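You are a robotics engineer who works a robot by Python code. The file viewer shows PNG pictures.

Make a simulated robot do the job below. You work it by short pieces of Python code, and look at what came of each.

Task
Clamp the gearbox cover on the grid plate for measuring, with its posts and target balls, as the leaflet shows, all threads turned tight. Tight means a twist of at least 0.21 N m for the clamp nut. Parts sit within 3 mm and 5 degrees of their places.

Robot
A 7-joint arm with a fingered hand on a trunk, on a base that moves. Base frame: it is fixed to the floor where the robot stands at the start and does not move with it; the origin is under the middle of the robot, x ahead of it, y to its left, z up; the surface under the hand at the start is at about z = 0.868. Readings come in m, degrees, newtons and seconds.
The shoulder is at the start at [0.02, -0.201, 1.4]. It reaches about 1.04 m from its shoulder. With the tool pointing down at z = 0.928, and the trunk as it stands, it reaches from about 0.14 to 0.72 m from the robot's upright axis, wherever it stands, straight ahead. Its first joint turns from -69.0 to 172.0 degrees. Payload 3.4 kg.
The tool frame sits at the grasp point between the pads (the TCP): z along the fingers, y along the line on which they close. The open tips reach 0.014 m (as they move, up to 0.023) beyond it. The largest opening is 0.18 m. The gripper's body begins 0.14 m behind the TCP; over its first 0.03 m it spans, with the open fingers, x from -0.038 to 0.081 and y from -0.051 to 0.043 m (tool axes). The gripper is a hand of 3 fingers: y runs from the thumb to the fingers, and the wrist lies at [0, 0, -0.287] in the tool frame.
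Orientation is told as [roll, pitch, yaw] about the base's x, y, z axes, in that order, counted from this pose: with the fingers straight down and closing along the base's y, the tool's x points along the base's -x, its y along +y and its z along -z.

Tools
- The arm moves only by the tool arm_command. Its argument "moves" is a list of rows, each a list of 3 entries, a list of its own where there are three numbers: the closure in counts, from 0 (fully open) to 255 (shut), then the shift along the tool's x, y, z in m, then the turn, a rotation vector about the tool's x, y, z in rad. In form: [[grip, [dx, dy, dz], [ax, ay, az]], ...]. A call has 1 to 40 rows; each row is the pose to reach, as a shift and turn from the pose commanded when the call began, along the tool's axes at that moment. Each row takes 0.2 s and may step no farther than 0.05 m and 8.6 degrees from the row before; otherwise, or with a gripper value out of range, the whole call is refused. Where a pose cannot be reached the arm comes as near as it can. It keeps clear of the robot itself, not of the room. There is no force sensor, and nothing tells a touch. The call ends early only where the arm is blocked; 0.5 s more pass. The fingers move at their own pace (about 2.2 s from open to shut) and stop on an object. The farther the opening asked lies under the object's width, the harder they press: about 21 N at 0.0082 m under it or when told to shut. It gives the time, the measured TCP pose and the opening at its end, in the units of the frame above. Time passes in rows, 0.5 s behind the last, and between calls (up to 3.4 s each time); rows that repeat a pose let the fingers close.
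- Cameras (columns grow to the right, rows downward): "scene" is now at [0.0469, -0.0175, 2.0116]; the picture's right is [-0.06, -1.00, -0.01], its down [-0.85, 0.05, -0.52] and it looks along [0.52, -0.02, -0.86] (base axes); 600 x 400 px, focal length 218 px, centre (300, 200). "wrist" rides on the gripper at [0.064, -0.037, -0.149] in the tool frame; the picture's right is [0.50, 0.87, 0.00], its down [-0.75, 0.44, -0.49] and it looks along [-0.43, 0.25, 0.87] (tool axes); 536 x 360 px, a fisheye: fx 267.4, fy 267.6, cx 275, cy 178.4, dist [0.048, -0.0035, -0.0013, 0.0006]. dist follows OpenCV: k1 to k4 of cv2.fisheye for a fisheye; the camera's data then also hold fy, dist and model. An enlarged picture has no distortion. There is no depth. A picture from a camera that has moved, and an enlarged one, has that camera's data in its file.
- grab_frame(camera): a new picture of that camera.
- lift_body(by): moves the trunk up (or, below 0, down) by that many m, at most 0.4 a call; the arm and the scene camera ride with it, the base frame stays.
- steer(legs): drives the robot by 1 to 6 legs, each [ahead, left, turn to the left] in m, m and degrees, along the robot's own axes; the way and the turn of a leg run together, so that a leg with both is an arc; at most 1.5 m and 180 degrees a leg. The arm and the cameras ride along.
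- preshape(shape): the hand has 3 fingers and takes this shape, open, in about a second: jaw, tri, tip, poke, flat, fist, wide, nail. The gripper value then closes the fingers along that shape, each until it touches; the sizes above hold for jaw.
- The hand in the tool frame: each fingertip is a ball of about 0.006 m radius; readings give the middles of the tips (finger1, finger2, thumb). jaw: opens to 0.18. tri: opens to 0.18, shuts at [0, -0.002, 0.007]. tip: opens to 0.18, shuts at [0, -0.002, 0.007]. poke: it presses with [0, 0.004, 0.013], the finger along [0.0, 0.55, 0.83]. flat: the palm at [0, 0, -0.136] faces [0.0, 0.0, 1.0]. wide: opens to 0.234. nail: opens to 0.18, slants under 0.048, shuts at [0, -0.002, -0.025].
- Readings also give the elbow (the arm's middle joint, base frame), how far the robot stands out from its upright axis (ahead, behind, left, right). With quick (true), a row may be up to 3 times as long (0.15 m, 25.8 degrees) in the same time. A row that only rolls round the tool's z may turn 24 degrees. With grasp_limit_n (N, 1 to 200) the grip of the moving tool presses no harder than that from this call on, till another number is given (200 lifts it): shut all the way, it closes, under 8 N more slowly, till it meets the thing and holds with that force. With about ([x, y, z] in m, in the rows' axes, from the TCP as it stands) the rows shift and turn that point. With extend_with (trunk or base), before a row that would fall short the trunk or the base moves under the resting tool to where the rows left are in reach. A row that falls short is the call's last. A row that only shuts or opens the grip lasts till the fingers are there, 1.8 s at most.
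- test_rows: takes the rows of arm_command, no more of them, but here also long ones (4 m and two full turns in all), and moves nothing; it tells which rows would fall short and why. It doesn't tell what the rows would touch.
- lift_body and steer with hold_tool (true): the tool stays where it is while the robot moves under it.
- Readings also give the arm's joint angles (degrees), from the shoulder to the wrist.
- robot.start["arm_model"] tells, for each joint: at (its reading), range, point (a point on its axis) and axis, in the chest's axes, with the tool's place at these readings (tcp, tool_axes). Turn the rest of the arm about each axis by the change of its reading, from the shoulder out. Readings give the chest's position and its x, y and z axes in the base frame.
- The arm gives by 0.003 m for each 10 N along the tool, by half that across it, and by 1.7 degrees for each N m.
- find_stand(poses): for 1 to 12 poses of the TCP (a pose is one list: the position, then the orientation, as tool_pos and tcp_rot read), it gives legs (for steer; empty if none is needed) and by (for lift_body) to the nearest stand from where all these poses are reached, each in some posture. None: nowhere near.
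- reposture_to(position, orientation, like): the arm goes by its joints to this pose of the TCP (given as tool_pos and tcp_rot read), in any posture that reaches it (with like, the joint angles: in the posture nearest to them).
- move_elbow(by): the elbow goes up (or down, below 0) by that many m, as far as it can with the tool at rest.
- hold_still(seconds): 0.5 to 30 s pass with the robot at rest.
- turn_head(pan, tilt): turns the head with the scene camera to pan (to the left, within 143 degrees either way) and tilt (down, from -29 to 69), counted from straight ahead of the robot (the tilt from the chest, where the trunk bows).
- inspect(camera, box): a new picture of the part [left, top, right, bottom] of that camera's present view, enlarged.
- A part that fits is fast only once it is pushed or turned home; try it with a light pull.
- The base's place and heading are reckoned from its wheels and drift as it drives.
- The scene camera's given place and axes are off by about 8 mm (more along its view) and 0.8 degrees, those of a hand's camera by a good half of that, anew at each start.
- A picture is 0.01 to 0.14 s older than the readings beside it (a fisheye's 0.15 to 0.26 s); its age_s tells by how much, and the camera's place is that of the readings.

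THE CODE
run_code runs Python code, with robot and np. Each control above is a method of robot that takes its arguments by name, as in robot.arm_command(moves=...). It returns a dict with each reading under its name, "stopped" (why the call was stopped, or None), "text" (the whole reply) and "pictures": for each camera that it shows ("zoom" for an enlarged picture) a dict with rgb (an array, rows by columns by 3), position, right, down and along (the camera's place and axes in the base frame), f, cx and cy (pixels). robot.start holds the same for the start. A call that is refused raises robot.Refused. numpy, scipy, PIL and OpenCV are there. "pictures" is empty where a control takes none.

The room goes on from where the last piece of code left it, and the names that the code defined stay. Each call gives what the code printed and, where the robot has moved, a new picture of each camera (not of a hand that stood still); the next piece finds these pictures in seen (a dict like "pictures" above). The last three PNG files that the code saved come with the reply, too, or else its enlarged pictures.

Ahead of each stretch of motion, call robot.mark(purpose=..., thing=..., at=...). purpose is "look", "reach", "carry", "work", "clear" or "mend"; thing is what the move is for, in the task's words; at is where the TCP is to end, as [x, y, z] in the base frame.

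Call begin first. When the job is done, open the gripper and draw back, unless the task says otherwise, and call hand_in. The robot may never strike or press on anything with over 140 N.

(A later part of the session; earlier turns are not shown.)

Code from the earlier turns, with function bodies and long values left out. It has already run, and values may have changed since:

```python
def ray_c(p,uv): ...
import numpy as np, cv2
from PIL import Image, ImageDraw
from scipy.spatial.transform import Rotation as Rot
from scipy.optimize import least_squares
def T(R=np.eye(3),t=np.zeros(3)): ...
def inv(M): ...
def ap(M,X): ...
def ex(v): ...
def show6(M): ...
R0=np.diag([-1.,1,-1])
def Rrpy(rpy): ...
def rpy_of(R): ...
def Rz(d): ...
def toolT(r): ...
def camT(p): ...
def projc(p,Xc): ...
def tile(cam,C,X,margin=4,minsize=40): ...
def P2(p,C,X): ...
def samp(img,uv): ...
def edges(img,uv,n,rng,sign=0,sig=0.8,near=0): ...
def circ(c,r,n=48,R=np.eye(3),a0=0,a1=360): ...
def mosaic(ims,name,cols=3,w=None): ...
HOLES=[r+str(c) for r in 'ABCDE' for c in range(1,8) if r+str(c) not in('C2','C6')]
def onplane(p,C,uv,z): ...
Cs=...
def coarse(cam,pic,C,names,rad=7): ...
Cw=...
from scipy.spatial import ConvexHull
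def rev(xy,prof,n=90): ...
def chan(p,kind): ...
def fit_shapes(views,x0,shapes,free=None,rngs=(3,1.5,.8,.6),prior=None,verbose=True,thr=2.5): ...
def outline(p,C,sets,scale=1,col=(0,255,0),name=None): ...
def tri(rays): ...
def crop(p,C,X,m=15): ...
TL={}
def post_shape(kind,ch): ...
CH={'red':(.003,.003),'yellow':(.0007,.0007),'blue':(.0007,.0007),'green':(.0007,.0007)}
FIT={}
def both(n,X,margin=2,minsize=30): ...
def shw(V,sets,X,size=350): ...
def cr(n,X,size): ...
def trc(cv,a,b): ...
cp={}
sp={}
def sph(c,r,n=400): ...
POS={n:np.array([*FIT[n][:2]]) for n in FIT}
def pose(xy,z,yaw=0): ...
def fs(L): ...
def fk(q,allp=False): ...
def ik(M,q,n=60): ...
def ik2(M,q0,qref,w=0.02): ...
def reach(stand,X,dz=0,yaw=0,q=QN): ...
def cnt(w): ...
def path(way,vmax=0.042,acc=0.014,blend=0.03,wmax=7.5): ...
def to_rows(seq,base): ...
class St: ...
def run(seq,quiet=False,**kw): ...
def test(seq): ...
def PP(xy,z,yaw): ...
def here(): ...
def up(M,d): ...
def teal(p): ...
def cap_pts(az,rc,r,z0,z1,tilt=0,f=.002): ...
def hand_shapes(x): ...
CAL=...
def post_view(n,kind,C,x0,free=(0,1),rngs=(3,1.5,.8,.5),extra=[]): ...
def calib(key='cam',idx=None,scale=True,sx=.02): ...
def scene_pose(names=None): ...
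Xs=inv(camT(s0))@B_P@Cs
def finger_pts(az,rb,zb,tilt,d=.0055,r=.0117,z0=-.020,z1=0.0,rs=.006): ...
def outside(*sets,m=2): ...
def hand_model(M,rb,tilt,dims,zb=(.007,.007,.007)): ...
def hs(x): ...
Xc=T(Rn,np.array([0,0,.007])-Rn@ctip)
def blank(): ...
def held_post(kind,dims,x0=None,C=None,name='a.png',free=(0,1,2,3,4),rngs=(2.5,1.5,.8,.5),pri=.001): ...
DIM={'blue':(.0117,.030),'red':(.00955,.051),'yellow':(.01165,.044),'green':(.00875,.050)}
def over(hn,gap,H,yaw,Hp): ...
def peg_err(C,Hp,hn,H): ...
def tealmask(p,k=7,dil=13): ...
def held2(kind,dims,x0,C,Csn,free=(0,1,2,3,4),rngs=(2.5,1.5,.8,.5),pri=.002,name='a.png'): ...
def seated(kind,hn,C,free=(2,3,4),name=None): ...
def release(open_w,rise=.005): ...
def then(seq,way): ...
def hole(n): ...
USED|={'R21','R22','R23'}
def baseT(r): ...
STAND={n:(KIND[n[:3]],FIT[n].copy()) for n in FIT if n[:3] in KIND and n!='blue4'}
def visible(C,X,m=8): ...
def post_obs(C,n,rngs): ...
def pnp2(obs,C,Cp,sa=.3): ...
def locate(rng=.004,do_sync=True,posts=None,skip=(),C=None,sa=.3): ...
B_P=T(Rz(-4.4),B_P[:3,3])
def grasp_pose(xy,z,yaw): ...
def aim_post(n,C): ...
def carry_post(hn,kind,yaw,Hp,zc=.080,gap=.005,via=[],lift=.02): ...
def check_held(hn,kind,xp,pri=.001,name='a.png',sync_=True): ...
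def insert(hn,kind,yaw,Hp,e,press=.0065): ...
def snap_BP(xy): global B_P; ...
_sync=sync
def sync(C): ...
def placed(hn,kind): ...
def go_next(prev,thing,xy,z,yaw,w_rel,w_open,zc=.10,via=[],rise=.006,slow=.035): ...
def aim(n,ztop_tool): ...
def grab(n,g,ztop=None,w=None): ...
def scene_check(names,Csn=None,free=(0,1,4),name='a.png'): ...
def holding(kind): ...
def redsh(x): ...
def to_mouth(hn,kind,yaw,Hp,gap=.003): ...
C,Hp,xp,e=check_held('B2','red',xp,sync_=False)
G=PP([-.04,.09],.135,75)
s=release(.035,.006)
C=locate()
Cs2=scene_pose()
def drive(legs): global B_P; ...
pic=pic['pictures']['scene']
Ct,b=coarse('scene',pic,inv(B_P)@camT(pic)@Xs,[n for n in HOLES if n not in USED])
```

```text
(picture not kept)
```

```python
Ct,b=coarse('wrist',seen['wrist'],inv(B_P)@St.cmd@Xc,[n for n in HOLES if n not in USED and n[1] in '567']);print(b)
C=locate(C=Ct,sa=1.)
Cs2=scene_pose()
print('yaw by scene',rpy_of((camT(pic)@Xs@inv(Cs2))[:3,:3]@R0),'yaw by wrist',rpy_of((toolT(St.r)@Xc@inv(C))[:3,:3]@R0))
C_R1=C.copy();Cs_R=Cs2.copy();VW={}
for n,c,rad,z0,z1 in[('strap2',[.038,-.335],.065,-.015,.008),('strap1',[.108,-.54],.068,-.022,-.01),('cover',POS['cover'],.12,-.02,.02),('ball1',POS['ball1'],.02,-.022,.03),('ball3',POS['ball3'],.02,-.022,.022),('nut1',POS['nut1'],.02,-.022,-.006),('nut2',POS['nut2'],.02,-.014,.002)]:
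    X=rev(c,[(rad,z0),(rad,z1)],16);VW[n]=[(TL[n,'scene'],Cs),(TL[n,'wrist'],Cw)]
    if n!='strap1': VW[n].append((tile('scene',Cs2,X,minsize=25),Cs2))
    if n not in('strap1','cover'): VW[n].append((tile('wrist',C,X,minsize=25),C))
ims=[]
for n in['ball1','ball3','nut1','nut2']:
    p,c=VW[n][-1];q=crop(p,c,rev(POS[n],[(.017,-.023),(.017,.03 if 'ball' in n else 0)],12));ims.append(Image.fromarray(q['rgb']))
mosaic(ims,'a.png',cols=4,w=330)
for n in['B5','D5','E5']:
    kind,x0=STAND[n];X=rev(x0[:2],[(x0[2]+.004,-.004),(x0[2]+.004,x0[4]+.004)],12)
    V=[(tealmask(crop(tile('scene',Cs2,X,minsize=30),Cs2,X,30),5,9),Cs2),(tealmask(tile('wrist',C,X)),C)]
    print(n,end='');x=fit_shapes(V,x0,post_shape(kind,CH[kind]),rngs=(1.5,.8,.5),prior=lambda z:(z-x0)*50)
```

```text
(np.float64(1184.5939653492217), array([ 0.002, -0.006,  0.   ]))
5 of 5 marks ['A7', 'B7', 'C7', 'D7', 'E7'] worst 0.01 | tool in plate [  23.47 -358.75  136.13] [ 0.05  0.06 74.85] aim was off by [-2.37  4.45  1.25]
scene 26 0.1 [-1.6   0.19  0.18  0.02 -0.07 -0.14]
yaw by scene [ 0.0052  0.0245 -4.5571] yaw by wrist [ 0.1734  0.0093 -4.55  ]
B5 fit [-49.67 -50.17  11.72   0.49  29.49] [(145, 0.03)]
D5 fit [ 50.12 -49.88  11.65  -0.04  29.92] [(152, 0.15), (215, 0.03)]
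E5 fit [100.17 -50.1    9.68  -0.11  51.76] [(155, 0.08), (262, 0.04)]
at 105 s; pictures: a.png
```

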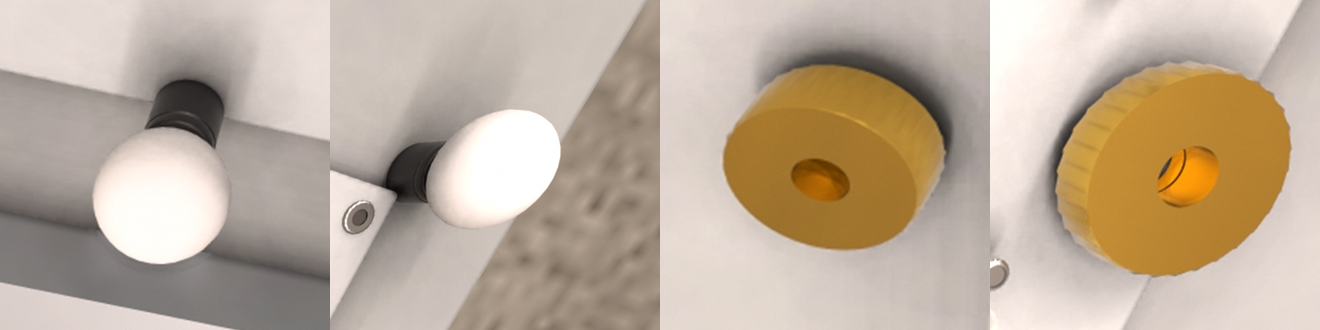

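```python
B_P=T(Rz(-4.55),B_P[:3,3]);sync(C)
def box(a,b,z0,z1): return np.array([[x,y,z] for x in(-a,a) for y in(-b,b) for z in(z0,z1)])
def cover_shapes(K,d,full=True):
    a,b,t,hx,hy,hr,R,ri,hb,sx,sy,sr,sri,sh_=d
    S=[(ap(K,box(a,b,0,-1e-6)),'col')]
    if full: S+=[(ap(K,box(a,b,0,-t)),'col')]
    S+=[(ap(K,circ([i*hx,j*hy,0],hr,40)),'gray') for i in(-1,1) for j in(-1,1)]
    S+=[(ap(K,circ([0,0,hb],R,90)),'col'),(ap(K,circ([0,0,hb],ri,90)),'gray'),(ap(K,circ([sx,sy,sh_],sr,60)),'col'),(ap(K,circ([sx,sy,sh_],sri,60)),'gray')]
    return S
P4=np.array([cp[k] for k in['c_rib_r','c_tray','c_small','c_far']]);cen=P4.mean(0)
ux=(P4[1]+P4[2]-P4[0]-P4[3]);ux/=np.linalg.norm(ux);vy=(P4[0]+P4[1]-P4[2]-P4[3]);vy-=ux*(vy@ux);vy/=np.linalg.norm(vy)
K0=T(np.c_[ux,vy,np.cross(ux,vy)],cen);print(ap(inv(K0),[cp[k] for k in['h_rib','h_tray','h_small','h_far','boss','sboss']])*1e3)
d0=np.array([.079,.089,.012,.066,.076,.0043,.025,.015,.0275,.047,-.040,.013,.0068,.012])
x=fit_shapes(VW['cover'],np.r_[np.zeros(6),d0],lambda x:cover_shapes(K0@ex(x[:6]),x[6:]),rngs=(2,1.2,.8,.6),thr=1.5,verbose=False)
K=K0@ex(x[:6]);DC=x[6:];print(DC*1e3,K[:3,3]*1e3,Rot.from_matrix(K[:3,:3]).as_euler('xyz',degrees=True))
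p,c=VW['cover'][1];outline(p,c,cover_shapes(K,DC),scale=1.6,name='a.png',col=(255,0,0))
```

```text
tool in plate [  23.47 -358.75  136.13] [ 0.05  0.06 74.85] aim was off by [-0.94 -0.06  0.  ]
[[-66.1241  76.2053  -0.5037]
 [ 65.4174  76.2016  -0.5025]
 [ 65.9735 -75.7873   0.0659]
 [-66.2669 -75.9844  -0.8309]
 [ -0.8185   0.1061  27.5449]
 [ 47.3753 -40.3381  11.6576]]
[ 79.5296  89.4906  13.8711  66.0253  75.9805   4.9373  25.6858  15.864   27.8716  48.0133 -39.992   14.7862   7.8299  11.6169] [ 323.0707 -438.7972   -3.8457] [  1.1156  -1.6086 141.6565]
at 105 s; pictures: a.png
```

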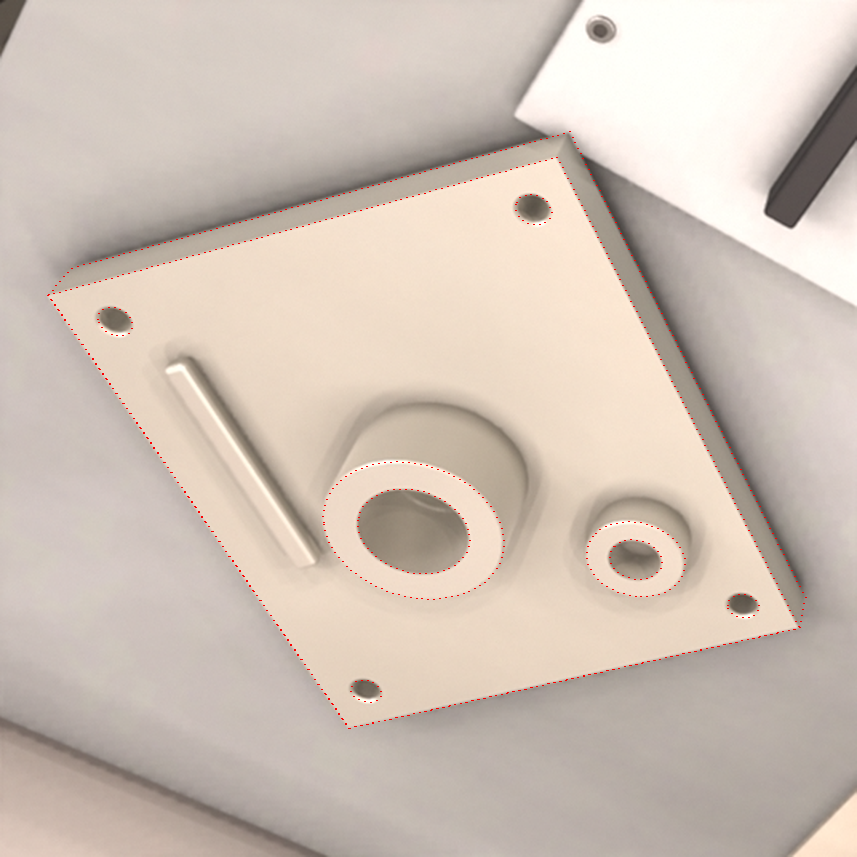

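```python
GK=T(Rrpy([0,0,90]),[0,0,.024])   # tool in the cover's frame
G=B_P@K@GK
mid=PP([.16,-.43],.135,75+(231.66-75)*.5)
seq=path([here(),(mid,cnt(.072),None,.08),(up(G,.075),cnt(.072),None,.04),(up(G,.03),cnt(.072),None,0),(up(G,.003),cnt(.072),.015)],wmax=8.3)
t=test(seq);assert 'every row' in t['text']
robot.mark(purpose='reach',thing='gearbox cover',at=G[:3,3].tolist())
r=run(seq)
def see_cover(Kt,rngs=(5,3,1.5,.8,.5),name='a.png'):
    "cover's pose in the tool frame, from wrist close-ups"
    a,b,t,hx,hy,hr,R,ri,hb,sx,sy,sr,sri,sh_=DC
    regs=[rev([i*(hx+.003),j*(hy+.003)],[(.022,0)],8) for i in(-1,1) for j in(-1,1)]+[rev([0,0],[(.032,hb)],8),rev([sx,sy],[(.022,sh_)],8)]
    V=[]
    for X in regs:
        X=ap(Kt,X)
        if visible(Xc,X.mean(0),4):
            p=tealmask(tile('wrist',Xc,X),7,25);V.append((p,Xc))
    sh=lambda x:cover_shapes(Kt@ex(x),DC,False)[1:]
    x=fit_shapes(V,np.zeros(6),sh,free=[0,1],rngs=rngs[:2],thr=1.5,verbose=False)
    x=fit_shapes(V,x,sh,rngs=rngs[1:],thr=1.5);Kn=Kt@ex(x)
    if name: mosaic([outline(p,c,cover_shapes(Kn,DC,False),col=(255,0,0)) for p,c in V],name,cols=3,w=330)
    return Kn
Kt=see_cover(inv(St.cmd)@B_P@K)
print('tool vs wanted grasp',show6(inv(GK)@inv(Kt)))
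```

```text
25 rows: every row is in reach
fingertips at the last pose, as now bent (base frame): [[0.769, -0.568, 0.898], [0.72, -0.62, 0.899], [0.7, -0.552, 0.9]]
t 111.2 rows 25 pos [0.73, -0.5805, 0.9059] rot [-1.7, -0.8, -133.3] grip 0.0718 err(tool mm,deg) [-5.18  1.92 -2.6   0.1   0.33  0.43] q [56.8, 60.4, -65.1, 43.9, -97.7, 77.1, -142.1]
 fit [ -3.75  -1.81   1.17 -69.74 -76.61 -30.4 ] [(19, 0.13), (69, 0.17), (12, 0.12), (60, 0.13), (12, 0.29)]
tool vs wanted grasp [-0.22 -5.77 -1.53 -4.39 -4.   -1.74]
at 111 s; pictures: scene, wrist, a.png
```

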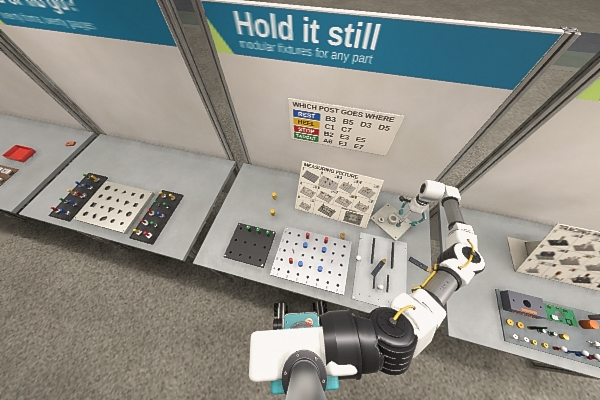

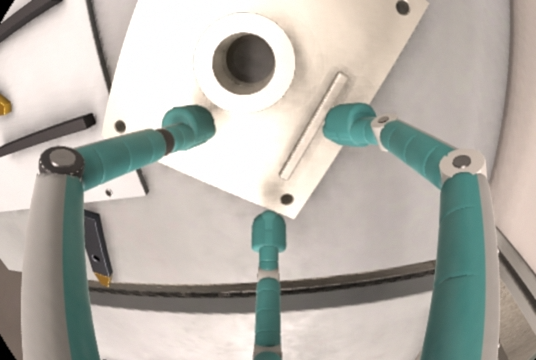

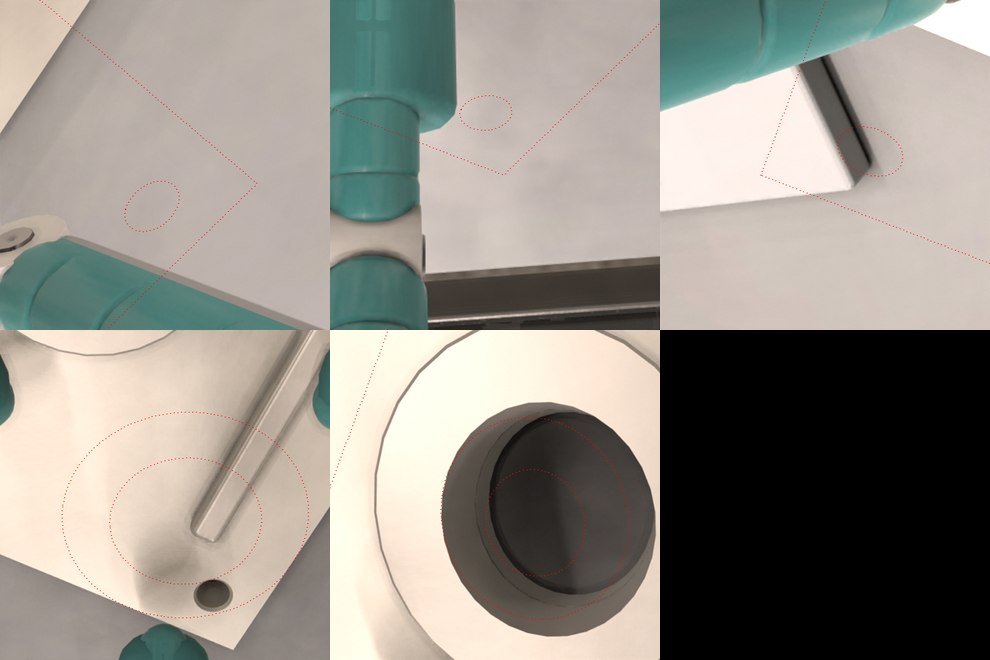

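```python
Cs2=scene_pose()
X=rev(POS['cover'],[(.19,-.02),(.19,.02)],16);p=tile('scene',Cs2,X)
im1=outline(p,Cs2,cover_shapes(K,DC,False),scale=1.5,col=(255,0,0))
d=ImageDraw.Draw(im1)
for f in St.r['fingertips']:
    u,v=P2(p,Cs2,ap(inv(B_P)@St.cmd,f))[0]*1.5;d.ellipse([u-4,v-4,u+4,v+4],outline=(0,0,255))
q,c=VW['cover'][2];im2=outline(q,c,cover_shapes(K,DC,False),scale=1.5,col=(255,0,0))
mosaic([im1,im2],'a.png',cols=2,w=750)
print(St.r['text'])
for M,g_ in seq[-14:]: print(((inv(B_P)@M)[:3,3]*1e3).round(0),rpy_of((inv(B_P)@M)[:3,:3]).round(0),g_)
```

```text
scene 26 0.1 [-2.36 -1.29  0.94 -0.01  0.02 -0.01]
time: 111.2
tool_pos: [0.73, -0.5805, 0.9059]
tcp_rot: [-1.7, -0.8, -133.3]
grip_width: 0.0718
shape: jaw
fingertips: [[0.0358, 0.0216, 0.0079], [-0.0363, 0.021, 0.0068], [-0.0002, -0.0419, 0.0071]]
joint angles: [56.8, 60.4, -65.1, 43.9, -97.7, 77.1, -142.1]
elbow: [0.3885, -0.5784, 1.2922]
joints allow a turn about the tool's z of: [310.0, -20.0]
trunk travel left (down, up): [-0.505, 0.037]
robot x, y, heading: [0.0632, -0.123, 13.6]
stands out: [0.621, 0.278, 0.262, 0.72]
chest position: [0.0698, -0.1303, 1.3996]
chest axes: [[0.9713, 0.2376, -0.0035], [-0.2376, 0.9713, 0.0065], [0.0049, -0.0055, 1.0]]
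head pan, tilt: [-3.4, 58.7]
[ 174. -430.  131.] [ -0.  -0. 160.] 153
[ 190. -432.  128.] [ -0.  -0. 168.] 153
[ 207. -433.  124.] [ -0.  -1. 176.] 153
[ 224. -433.  119.] [  -0.   -1. -176.] 153
[ 241. -434.  115.] [  -1.   -1. -168.] 153
[ 257. -435.  111.] [  -1.   -1. -160.] 153
[ 274. -436.  107.] [  -1.   -1. -152.] 153
[ 291. -437.  103.] [  -1.   -1. -144.] 153
[ 308. -438.   99.] [  -1.   -1. -136.] 153
[ 322. -439.   90.] [  -2.   -1. -128.] 153
[ 324. -439.   64.] [  -2.   -1. -128.] 153
[ 324. -439.   46.] [  -2.   -1. -128.] 153
[ 324. -439.   32.] [  -2.   -1. -128.] 153
[ 324. -439.   23.] [  -2.   -1. -128.] 153
at 111 s; pictures: a.png
```

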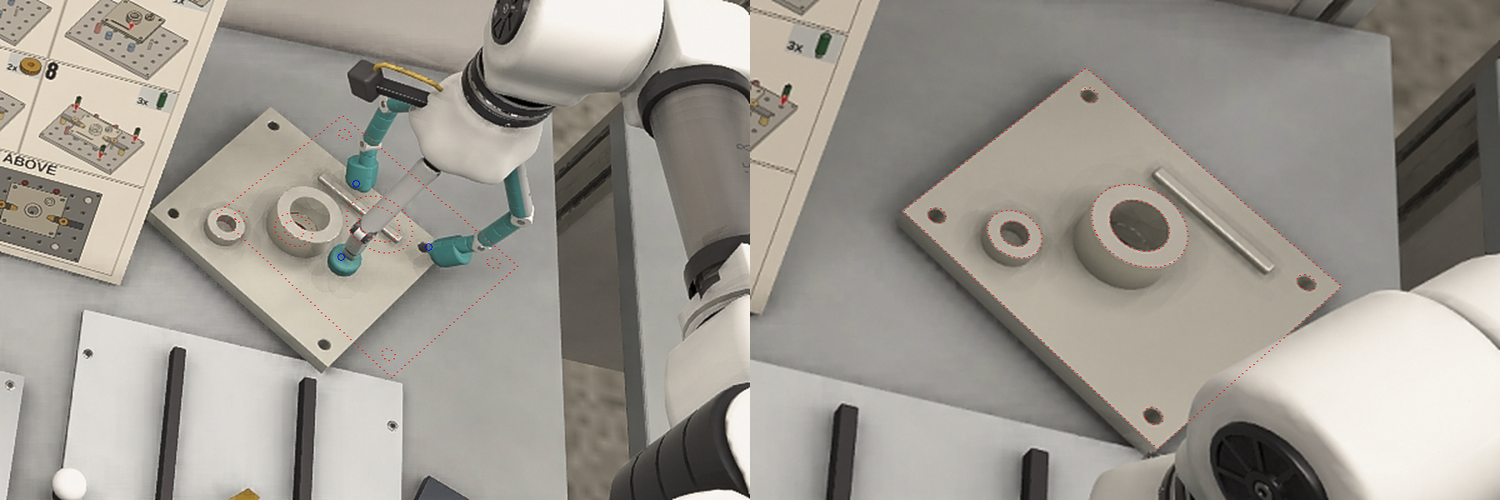

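```python
pz=p
hs_=[onplane(pz,Cs2,np.array(uv)*600/750,z) for uv,z in[((273,126),-.008),((174,213),-.004),((324,344),-.001)]];print(hs_)
dK=np.mean(np.array(hs_)-ap(K,[[-.066,-.076,0],[.066,-.076,0],[.066,.076,0]]),0);print('shift',dK)
K1=T(t=[dK[0],dK[1],0])@K
ps=tealmask(tile('scene',Cs2,ap(K1,box(.09,.1,0,.03))),5,9)
x=fit_shapes([(ps,Cs2)],np.zeros(6),lambda x:cover_shapes(K1@ex(x),DC),rngs=(4,2,1.2,.8),thr=1.5,verbose=False,prior=lambda z:z[2:5]*[500,50,50]);K1=K1@ex(x)
print(K1[:3,3]*1e3,Rot.from_matrix(K1[:3,:3]).as_euler('xyz',degrees=True))
Kt=see_cover(inv(St.cmd)@B_P@K1,name='b.png');Mt=K1@inv(Kt);print('tool in plate',Mt[:3,3]*1e3,rpy_of(Mt[:3,:3]),'aim',(inv(B_P)@St.cmd)[:3,3]*1e3)
pa=tile('scene',Cs2,np.array([[-.18,.6,0],[-.18,-.6,0],[.4,-.6,0],[.4,.6,0]]))
sets=[sph([*FIT[n][:3]],.0125) for n in('ball1','ball2','ball3')]+[rev(POS[n],[(.0145,FIT[n][3]),(.0145,FIT[n][4])]) for n in('nut1','nut2')]+[post_shape(STAND[n][0],CH[STAND[n][0]])(STAND[n][1])[0][0] for n in STAND]
sets+=[np.array([sp[s_,k] for k in('t1','t2','n1','n2','e1','e2')]) for s_ in('s1','s2')]+[np.array([[.2654,.1689,-.0215],[.2408,-.2535,-.0215],[.407,.157,.2486],[.3825,-.265,.2486]])]
outline(pa,Cs2,sets,scale=2.2,name='a.png',col=(255,0,255))
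```

```text
[array([ 0.4158, -0.361 , -0.008 ]), array([ 0.3088, -0.2855, -0.004 ]), array([ 0.221 , -0.4089, -0.001 ])]
shift [-0.0063  0.0535 -0.0006]
[ 317.9784 -384.8083   -3.956 ] [  0.8891  -2.499  143.2587]
 fit [ 1.66 -4.51 -0.78 18.47 23.17 33.65] [(60, 0.22), (58, 0.16), (57, 0.19), (325, 0.04), (200, 0.2)]
tool in plate [ 320.7174 -444.3236   22.283 ] [  -2.9487   -0.2018 -130.2897] aim [ 323.8889 -438.8486   23.1403]
at 111 s; pictures: b.png, a.png
```

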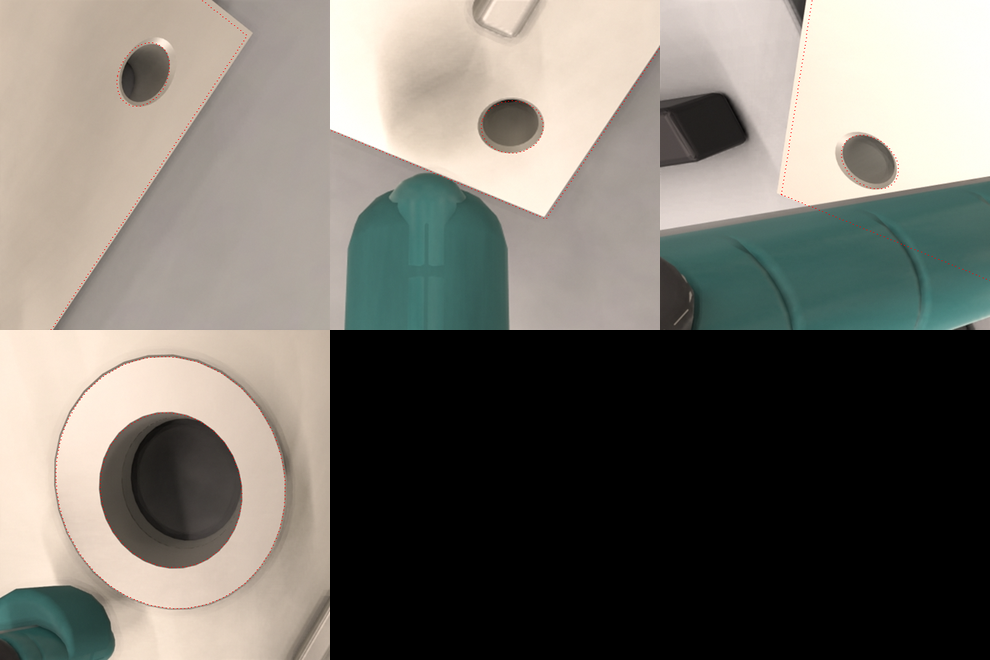

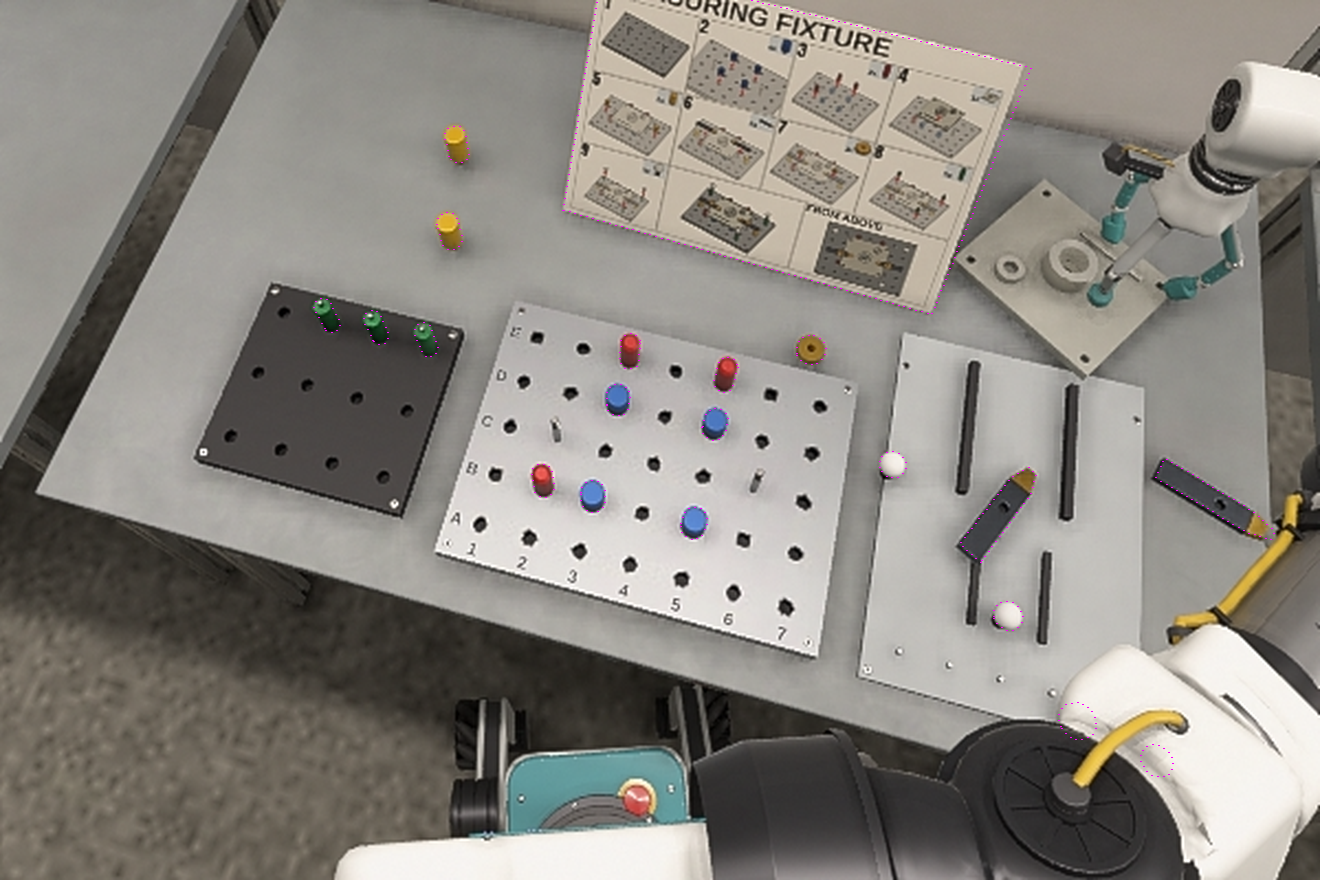

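```python
def rect_dense(a,b): return box(a,b,0,-1e-6)
def cover_near(K,d):
    a,b,hx,hy,hr,hz,R,ri,hb=d
    S=[(ap(K,rect_dense(a,b)),'col'),(ap(K,circ([0,0,hb],R,120)),'col'),(ap(K,circ([0,0,hb],ri,120)),'gray')]
    return S+[(ap(K,circ([i*hx,j*hy,0],hr,40)),'col') for i in(-1,1) for j in(-1,1)]
DN=np.array([.0795,.0895,.066,.076,.0058,0,.0257,.0159,.028])
def cover_tiles(Kt):
    regs=[rev([i*.066,j*.076],[(.026,0)],8) for i in(-1,1) for j in(-1,1)]+[rev([0,0],[(.032,.028)],8)]+[rev(c,[(.03,0)],8) for c in([.0795,0],[-.0795,0],[0,.0895],[0,-.0895])]
    V=[]
    for X in regs:
        X=ap(Kt,X)
        if visible(Xc,X.mean(0),4): V.append((tealmask(tile('wrist',Xc,X),7,25),Xc))
    return V
def see_cover(Kt,rngs=(3,2,1.2,.7,.4),name='a.png',free=range(6),V=None):
    V=V or cover_tiles(Kt)
    x=fit_shapes(V,np.r_[np.zeros(6),DN],lambda x:cover_near(Kt@ex(x[:6]),x[6:])[:3],free=range(6),rngs=rngs[:3],thr=1.5,verbose=False,prior=lambda z:z[3:5]*30)
    x=fit_shapes(V,x,lambda x:cover_near(Kt@ex(x[:6]),x[6:]),free=free,rngs=rngs[3:],thr=1.5);Kn=Kt@ex(x[:6])
    if name: mosaic([outline(p,c,cover_near(Kn,x[6:]),col=(255,0,0)) for p,c in V],name,cols=4,w=300)
    return Kn,x
Kt,x=see_cover(Kt,free=[0,1,2,3,4,5,10,12,13])
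Mt=K1@inv(Kt);print('tool in plate',Mt[:3,3]*1e3,rpy_of(Mt[:3,:3]),'aim',(inv(B_P)@St.cmd)[:3,3]*1e3,rpy_of((inv(B_P)@toolT(St.r))[:3,:3]))
Kw=inv(B_P)@toolT(St.r)@Kt;print('cover by wrist',Kw[:3,3]*1e3,Rot.from_matrix(Kw[:3,:3]).as_euler('xyz',degrees=True))
outline(ps,Cs2,cover_shapes(K1,DC),scale=1.3,col=(255,0,0),name='b.png')
```

```text
fit [ 0.05 -0.02 -0.33 -2.77 -1.8   9.75 79.5  89.5  66.   76.    5.43  0.   25.7  16.09 28.  ] [(25, 0.06), (33, 0.16), (48, 0.23), (35, 0.17), (4, 0.31), (26, 0.19), (325, 0.03), (203, 0.02), (45, 0.38), (98, 0.05)]
tool in plate [ 320.1973 -444.2933   22.8278] [  -2.825    -0.3765 -130.8399] aim [ 323.8889 -438.8486   23.1403] [  -1.7    -0.8  -128.75]
cover by wrist [ 318.1693 -385.2359   -2.11  ] [  1.3921  -1.4072 145.343 ]
at 111 s; pictures: a.png, b.png
```

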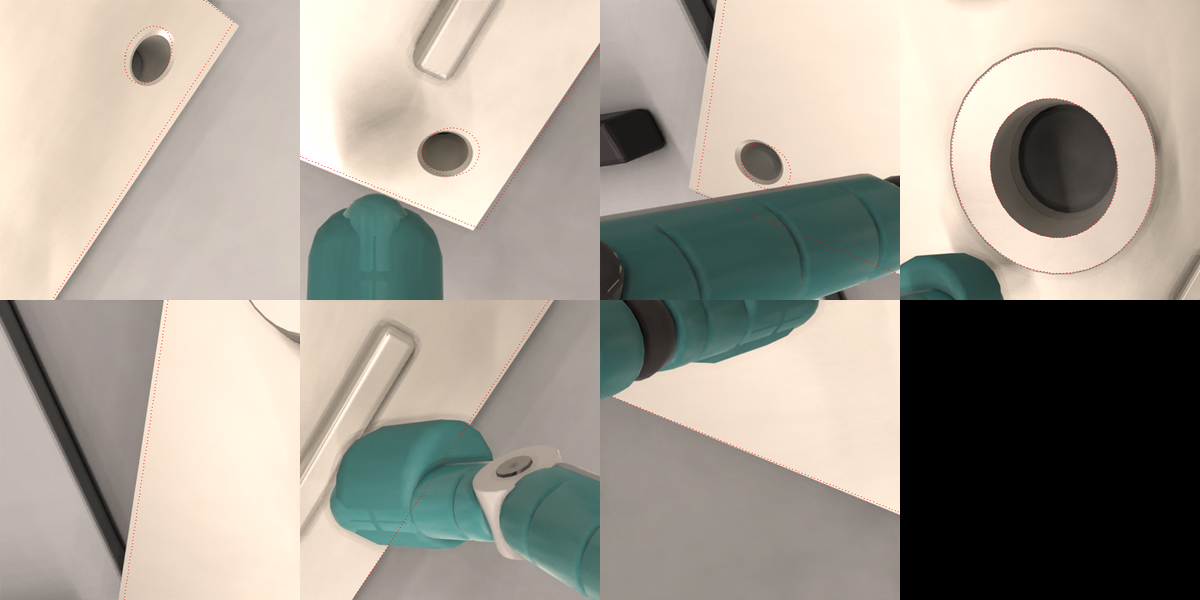

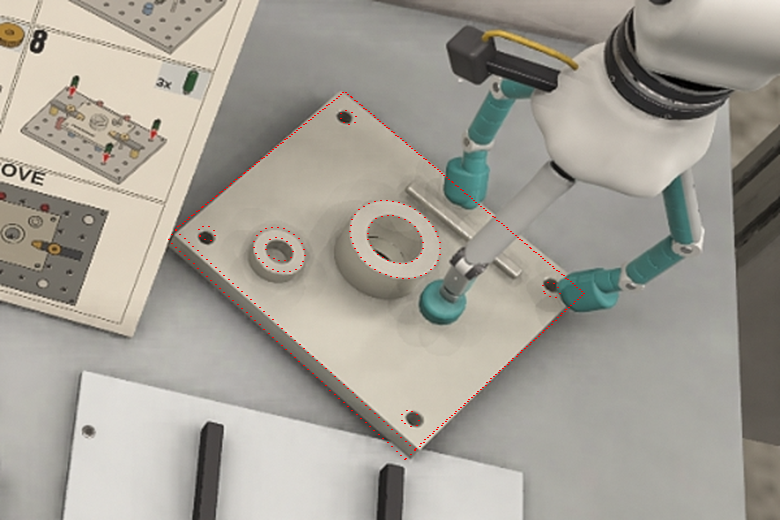

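```python
V=cover_tiles(Kt)
x=np.r_[np.zeros(6),DN]
x=fit_shapes(V,x,lambda x:cover_near(Kt@ex(x[:6]),x[6:])[:1],free=range(6),rngs=(4,3,2,1,.6),thr=1.5,prior=lambda z:z[3:5]*5)
x=fit_shapes(V,x,lambda x:cover_near(Kt@ex(x[:6]),x[6:]),free=[0,1,2,3,4,5,10,12,13,14],rngs=(1.5,1,.6,.4),thr=1.5)
Kt=Kt@ex(x[:6]);DN=x[6:].copy()
mosaic([outline(p,c,cover_near(Kt,DN),col=(255,0,0)) for p,c in V],'a.png',cols=4,w=300)
Kw=inv(B_P)@toolT(St.r)@Kt;print('cover by wrist',Kw[:3,3]*1e3,Rot.from_matrix(Kw[:3,:3]).as_euler('xyz',degrees=True))
K1=T(Kw[:3,:3],K1[:3,3])
x=fit_shapes([(ps,Cs2)],np.zeros(6),lambda x:cover_shapes(K1@ex(x),DC),rngs=(2,1.2,.8),thr=1.5,verbose=False,prior=lambda z:z[2:5]*[2000,500,500]);K1=K1@ex(x)
print('cover by scene',K1[:3,3]*1e3,Rot.from_matrix(K1[:3,:3]).as_euler('xyz',degrees=True))
Mt=K1@inv(Kt);print('tool in plate',Mt[:3,3]*1e3,rpy_of(Mt[:3,:3]));print(ap(K1,box(.0795,.0895,0,-.014)).round(3))
```

```text
fit [  1.05   8.28 -20.43   0.    -0.   -10.03  79.5   89.5   66.    76.     5.8    0.    25.7   15.9   28.  ] [(42, 0.26), (20, 0.3), (15, 0.22), (9, 0.32)]
 fit [  0.46   8.11 -23.5   32.46  10.59 -25.4   79.5   89.5   66.    76.     5.     0.    22.91  14.5   37.53] [(29, 0.15), (25, 0.15), (28, 0.1), (12, 0.12), (10, 0.11), (85, 0.11), (25, 0.19), (4, 0.08)]
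cover by wrist [ 312.3839 -391.7878  -25.3893] [  3.2788  -0.7419 143.9135]
cover by scene [ 318.3453 -385.194    -3.9828] [  1.1161  -1.747  144.7025]
tool in plate [ 328.5375 -439.4316   45.0927] [  -2.8052    1.3127 -128.0129]
[[ 0.435 -0.358 -0.008]
 [ 0.434 -0.358 -0.022]
 [ 0.332 -0.504 -0.005]
 [ 0.331 -0.504 -0.019]
 [ 0.305 -0.266 -0.003]
 [ 0.305 -0.266 -0.017]
 [ 0.202 -0.412  0.   ]
 [ 0.201 -0.412 -0.014]]
at 111 s; pictures: a.png
```

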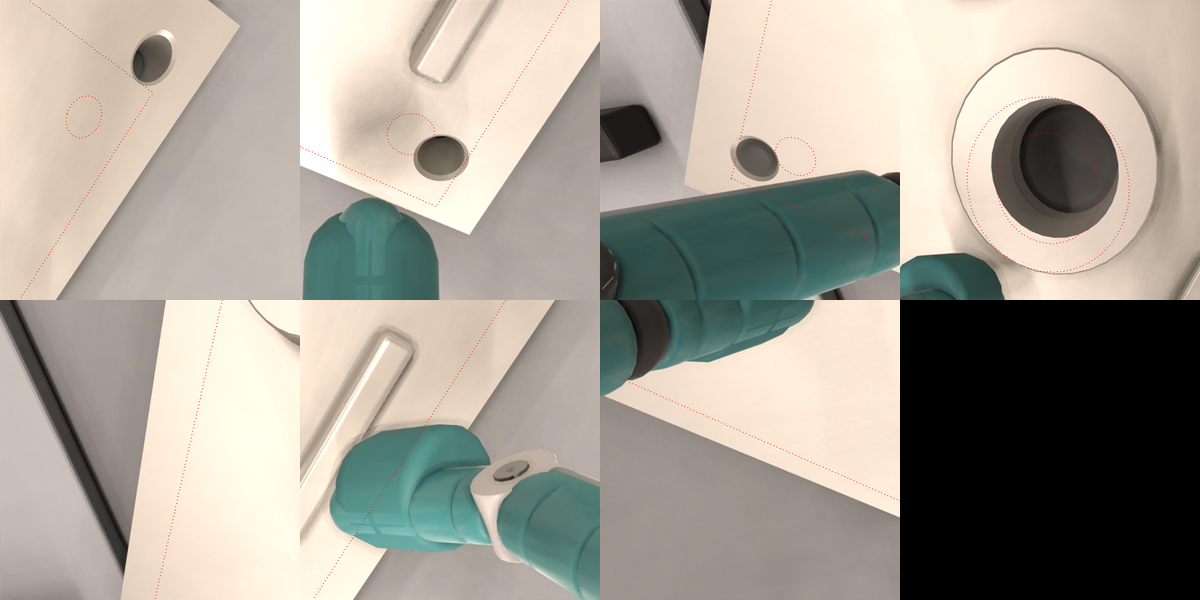

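```python
lib4=r'''
def contour2(uv,step,box=None):
    v=ConvexHull(uv).vertices;v=np.r_[v,v[0]];h=uv[v];L=np.r_[0,np.cumsum(np.linalg.norm(np.diff(h,axis=0),axis=1))]
    s=np.arange(0.01,L[-1],step);i=np.searchsorted(L,s)-1;f=(s-L[i])/(L[i+1]-L[i])
    t=(h[i+1]-h[i])/(L[i+1]-L[i])[:,None];q=h[i]+t*(s-L[i])[:,None];n=np.c_[t[:,1],-t[:,0]]
    n*=np.sign(((q-h.mean(0))*n).sum(1))[:,None]
    return q,n,v[i],v[i+1],f
def fit_shapes(views,x0,shapes,free=None,rngs=(3,1.5,.8,.6),prior=None,verbose=True,thr=2.5):
    x=np.array(x0,float);free=list(range(len(x))) if free is None else list(free)
    for rg in rngs:
        data=[];S0=shapes(x)
        for p,C in views:
            H,W=p['rgb'].shape[:2]
            for k,sh in enumerate(S0):
                X,kind=sh[:2];Xq=ap(inv(C),X)
                if Xq[:,2].min()<.01: continue
                dc=ray_c(p,[W/2,H/2])[0];mmpx=np.linalg.norm(Xq.mean(0))*1e3/p['f']*dc[2]**1.5
                q,n,a,b_,f=contour2(projc(p,Xq),max(1.5,0.5/mmpx))
                ok=(q[:,0]>4)&(q[:,1]>4)&(q[:,0]<W-4)&(q[:,1]<H-4)
                if len(sh)>2 and sh[2] is not None: ok&=sh[2](q,n,p,C)
                if 'mask' in p: ok&=samp(p['mask'].astype(float),q)<0.01
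                if ok.sum()<4: continue
                q,n,a,b_,f=q[ok],n[ok],a[ok],b_[ok],f[ok]
                o,b=edges(chan(p,kind),q,n,max(2.5,rg/mmpx),sign=1,sig=max(.8,min(2,0.15/mmpx)))
                ok=b>max(thr*min(1,mmpx/.15)**.5,0.2*np.percentile(b,75))
                if ok.sum(): data.append((p,inv(C),k,(q+o[:,None]*n)[ok],n[ok],mmpx,a[ok],b_[ok],f[ok,None]))
        def res(y,split=False):
            z=x.copy();z[free]=y;S=shapes(z);out=[]
            for p,Ci,k,q,n,m,a,b_,f in data:
                X=S[k][0];out.append(((projc(p,ap(Ci,X[a]))*(1-f)+projc(p,ap(Ci,X[b_]))*f-q)*n).sum(1)*m)
            if split: return out
            if prior is not None: out.append(np.atleast_1d(prior(z)))
            return np.concatenate(out)
        s=least_squares(res,x[free],loss='cauchy',f_scale=max(.1,rg/6),x_scale=1e-3,jac='3-point');x[free]=s.x
    if verbose: print(' fit',np.round(x*1e3,2),[(len(r),round(float(np.median(abs(r))),2)) for r in res(x[free],True)])
    return x
'''
open('lib4.py','w').write(lib4);exec(lib4)
DN=np.array([.0795,.0895,.066,.076,.0058,0,.0257,.0159,.028])
x=fit_shapes([(ps,Cs2)],np.zeros(6),lambda x:cover_shapes(K1@ex(x),DC),rngs=(2,1.2,.8),thr=1.5,verbose=False,prior=lambda z:z[2:5]*[2000,100,100]);K1=K1@ex(x)
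print('cover by scene',K1[:3,3]*1e3,Rot.from_matrix(K1[:3,:3]).as_euler('xyz',degrees=True))
Kt=inv(toolT(St.r))@B_P@K1
x=fit_shapes(V,np.r_[np.zeros(6),DN],lambda x:cover_near(Kt@ex(x[:6]),x[6:])[:3],free=range(6),rngs=(4,3,2,1,.6),thr=1.5,prior=lambda z:z[3:5]*5)
x=fit_shapes(V,x,lambda x:cover_near(Kt@ex(x[:6]),x[6:]),free=[0,1,2,3,4,5,10,12,13,14],rngs=(1,.6,.4),thr=1.5)
Kt=Kt@ex(x[:6]);DN=x[6:].copy()
mosaic([outline(p,c,cover_near(Kt,DN),col=(255,0,0)) for p,c in V],'a.png',cols=4,w=300)
Mt=K1@inv(Kt);print('tool in plate',Mt[:3,3]*1e3,rpy_of(Mt[:3,:3]))
```

```text
cover by scene [ 318.0948 -385.0481   -3.5437] [  1.1317  -1.7461 144.654 ]
 fit [-0.09 -0.17  2.89 -1.26  1.21 -0.12 79.5  89.5  66.   76.    5.8   0.   25.7  15.9  28.  ] [(144, 0.01), (109, 0.01), (67, 0.01), (316, 0.26), (195, 0.02), (131, 0.01), (78, 0.02), (108, 0.0)]
 fit [-0.09 -0.18  2.92 -1.39  1.21 -0.04 79.5  89.5  66.   76.    5.27  0.   25.47 15.95 27.78] [(143, 0.01), (61, 0.02), (111, 0.01), (61, 0.02), (68, 0.01), (58, 0.01), (313, 0.03), (196, 0.02), (131, 0.01), (79, 0.03), (109, 0.01)]
tool in plate [ 322.0464 -444.1813   22.8931] [  -1.7642   -0.8834 -128.7458]
at 111 s; pictures: a.png
```

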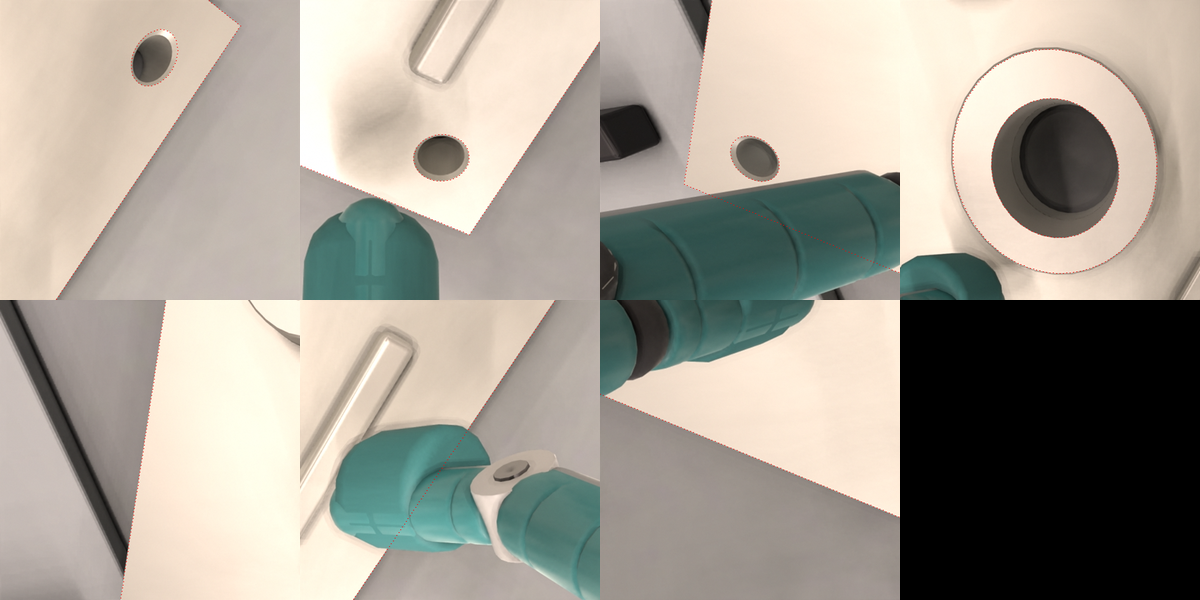

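```python
def see_cover(Kt,rngs=(4,2,1,.6,.4),name='a.png'):
    V=cover_tiles(Kt)
    x=fit_shapes(V,np.zeros(6),lambda x:cover_near(Kt@ex(x),DN)[:3],rngs=rngs[:3],thr=1.5,verbose=False,prior=lambda z:z[3:5]*5)
    x=fit_shapes(V,x,lambda x:cover_near(Kt@ex(x),DN),rngs=rngs[3:],thr=1.5);Kn=Kt@ex(x)
    if name: mosaic([outline(p,c,cover_near(Kn,DN),col=(255,0,0)) for p,c in V],name,cols=5,w=200)
    return Kn
_sync(Mt@Xc)
GK=T(Rrpy([0,0,87]),[0,0,.024]);G=B_P@K1@GK
robot.mark(purpose='mend',thing='gearbox cover',at=G[:3,3].tolist())
w=cnt(.072)
r=run(path([here(),(up(St.cmd,.042),w,.025,.012),(up(G,.044),w,.025,.012),(up(G,.002),w,.015)]))
Kt=see_cover(inv(St.cmd)@B_P@K1);print('tool vs wanted grasp',show6(inv(GK)@inv(Kt)))
```

```text
tool in plate [ 322.05 -444.18   22.89] [  -1.76   -0.88 -128.75] aim was off by [-1.84 -5.33 -0.25]
t 113.4 rows 9 pos [0.7313, -0.5218, 0.9058] rot [-1.7, -0.8, -133.3] grip 0.0718 err(tool mm,deg) [-5.74  1.99 -2.94  0.02  0.43  0.43] q [57.2, 59.0, -65.9, 50.8, -99.5, 77.8, -133.5]
 fit [-0.33 -0.31 -2.43  3.83  2.42  7.52] [(153, 0.01), (54, 0.03), (96, 0.03), (57, 0.03), (107, 0.02), (58, 0.04), (302, 0.05), (191, 0.03), (110, 0.02), (136, 0.04), (97, 0.01), (9, 0.22), (180, 0.01), (28, 0.2)]
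tool vs wanted grasp [-0.48 -0.3  -4.43  0.15  0.21  0.43]
at 113 s; pictures: scene, wrist, a.png
```

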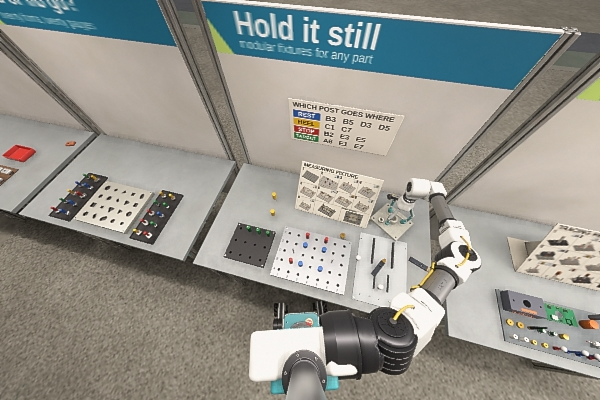

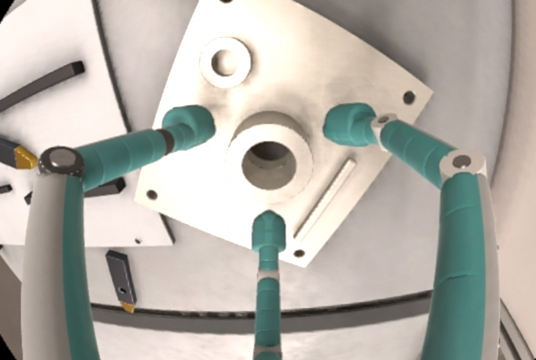

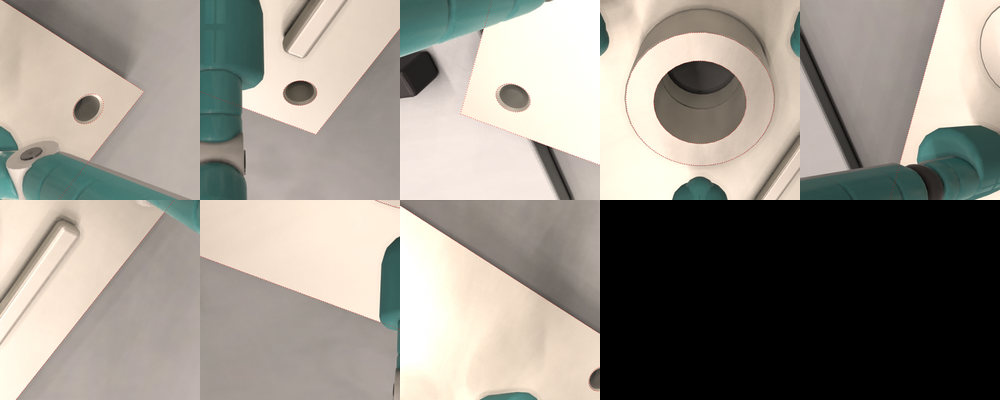

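```python
_sync(K1@inv(Kt)@Xc)
G=up(B_P@K1@GK,.0012)
robot.mark(purpose='reach',thing='gearbox cover',at=G[:3,3].tolist())
r=run([(G,cnt(.062)),(G,255)]);print(r['fingertips'])
robot.mark(purpose='carry',thing='gearbox cover',at=(B_P@T(t=[.01,0,.044])@GK)[:3,3].tolist())
L1=T(t=B_P[:3,:3]@[-.004,-.008,.030])@St.cmd
r=run(path([here(),(up(St.cmd,.014),255,.008,.005),(L1,255,.012)]));print(r['fingertips'])
Kt=see_cover(inv(GK));print('tool in cover',show6(inv(GK)@inv(Kt)))
```

```text
tool in plate [ 318.59 -385.28   24.89] [  -1.83   -1.02 -128.75] aim was off by [-0.37 -0.19  2.45]
t 114.8 rows 2 pos [0.7301, -0.5209, 0.9028] rot [-1.7, -1.0, -133.2] grip 0.0484 err(tool mm,deg) [-6.28  0.32 -3.12  0.02  0.23  0.33] q [56.9, 58.7, -65.9, 50.4, -99.5, 77.5, -133.7]
[[0.0238, 0.0139, 0.0057], [-0.0267, 0.0156, 0.0061], [-0.0005, -0.027, 0.006]]
t 116.1 rows 4 pos [0.7276, -0.5298, 0.9329] rot [-1.9, -1.0, -133.1] grip 0.0482 err(tool mm,deg) [-5.75  2.71 -3.3   0.22  0.23  0.23] q [58.6, 61.5, -65.6, 54.1, -99.4, 80.3, -132.7]
[[0.0238, 0.0139, 0.0057], [-0.0267, 0.0156, 0.0061], [-0.0005, -0.027, 0.006]]
 fit [ -1.04   0.34  -0.1   -7.29 -20.74  -0.39] [(168, 0.01), (50, 0.04), (94, 0.01), (56, 0.02), (31, 0.02), (54, 0.07), (204, 0.04), (189, 0.02), (123, 0.01), (112, 0.02), (109, 0.02), (9, 0.24), (179, 0.01), (23, 0.06)]
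tool in cover [ 0.43 -1.56 -0.07 -1.21 -0.36 -0.02]
at 116 s; pictures: scene, wrist, a.png
```

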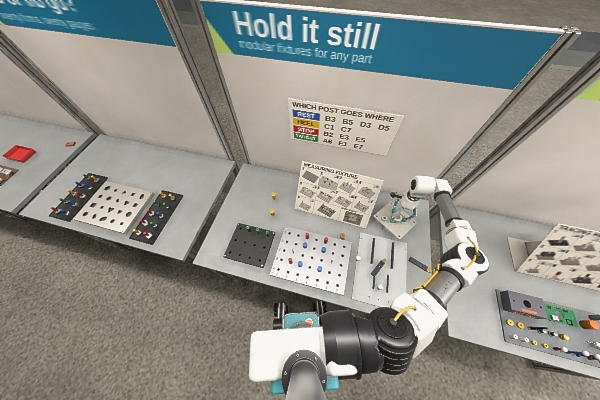

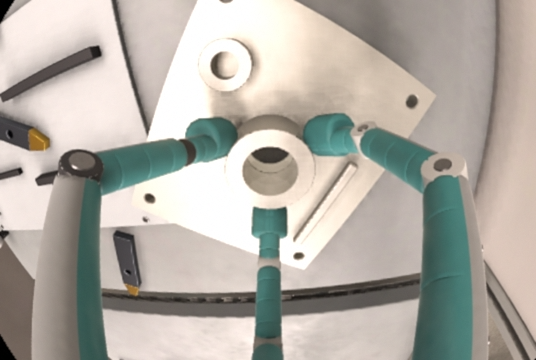

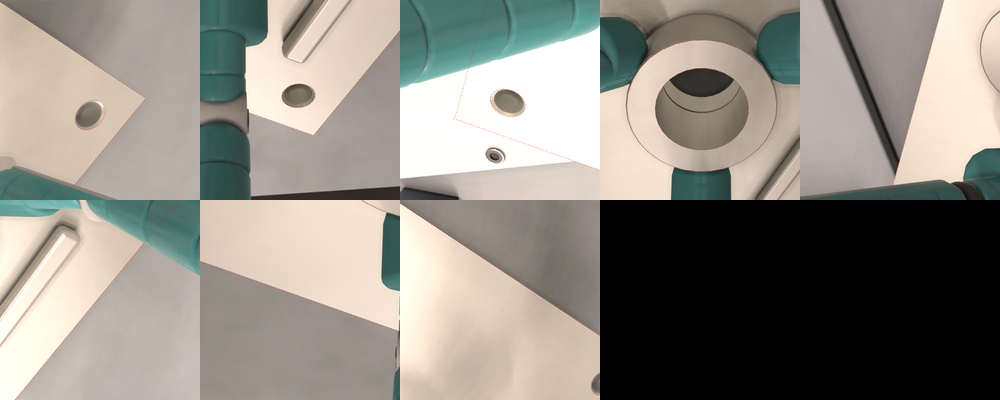

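```python
def CV(x,y,z,yaw): return B_P@T(Rz(yaw),[x,y,z])@inv(Kt)
snap_BP(np.array([0,0]))
way=[here(),(CV(.27,-.41,.085,136),255,.03,.03),(CV(.12,-.30,.095,80),255,None,.08),(CV(.0065,-.0035,.098,0),255,None,.01),(CV(.0065,-.0035,.086,0),255,.01)]
seq=path(way,vmax=.035,acc=.008)
t=test(seq);assert 'every row' in t['text']
r=run(seq)
C=locate()
Kt=see_cover(Kt,rngs=(2,1,.7,.5,.4))
def cover_rep(C):
    Kp=C@inv(Xc)@Kt;print('cover',(Kp[:3,3]*1e3).round(2),Rot.from_matrix(Kp[:3,:3]).as_euler('xyz',degrees=True).round(2));return Kp
Kp=cover_rep(C)
```

```text
26 rows: every row is in reach
fingertips at the last pose, as now bent (base frame): [[0.436, -0.142, 0.987], [0.442, -0.092, 0.988], [0.48, -0.124, 0.987]]
t 121.9 rows 26 pos [0.4513, -0.121, 0.9941] rot [1.4, -0.4, 82.3] grip 0.0465 err(tool mm,deg) [ 4.12 -0.1  -3.94 -0.19 -0.05  0.17] q [54.9, 40.7, -66.5, 116.3, -112.7, 100.0, 89.8]
4 of 4 marks ['A7', 'B7', 'R13', 'green3'] worst 0.03 | tool in plate [ 10.32  -5.89 110.68] [ 1.5  -0.4  86.58] aim was off by [ 2.29 -1.87  0.61]
 fit [-0.34  0.1  -1.01 11.71  6.98 -6.82] [(167, 0.02), (55, 0.05), (95, 0.02), (43, 0.03), (95, 0.01), (59, 0.03), (186, 0.06), (190, 0.02), (93, 0.01), (113, 0.01), (106, 0.01), (7, 0.1), (181, 0.01), (27, 0.04)]
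cover [ 8.33 -5.23 85.62] [ 0.73  0.69 -0.82]
at 122 s; pictures: scene, wrist, a.png
```

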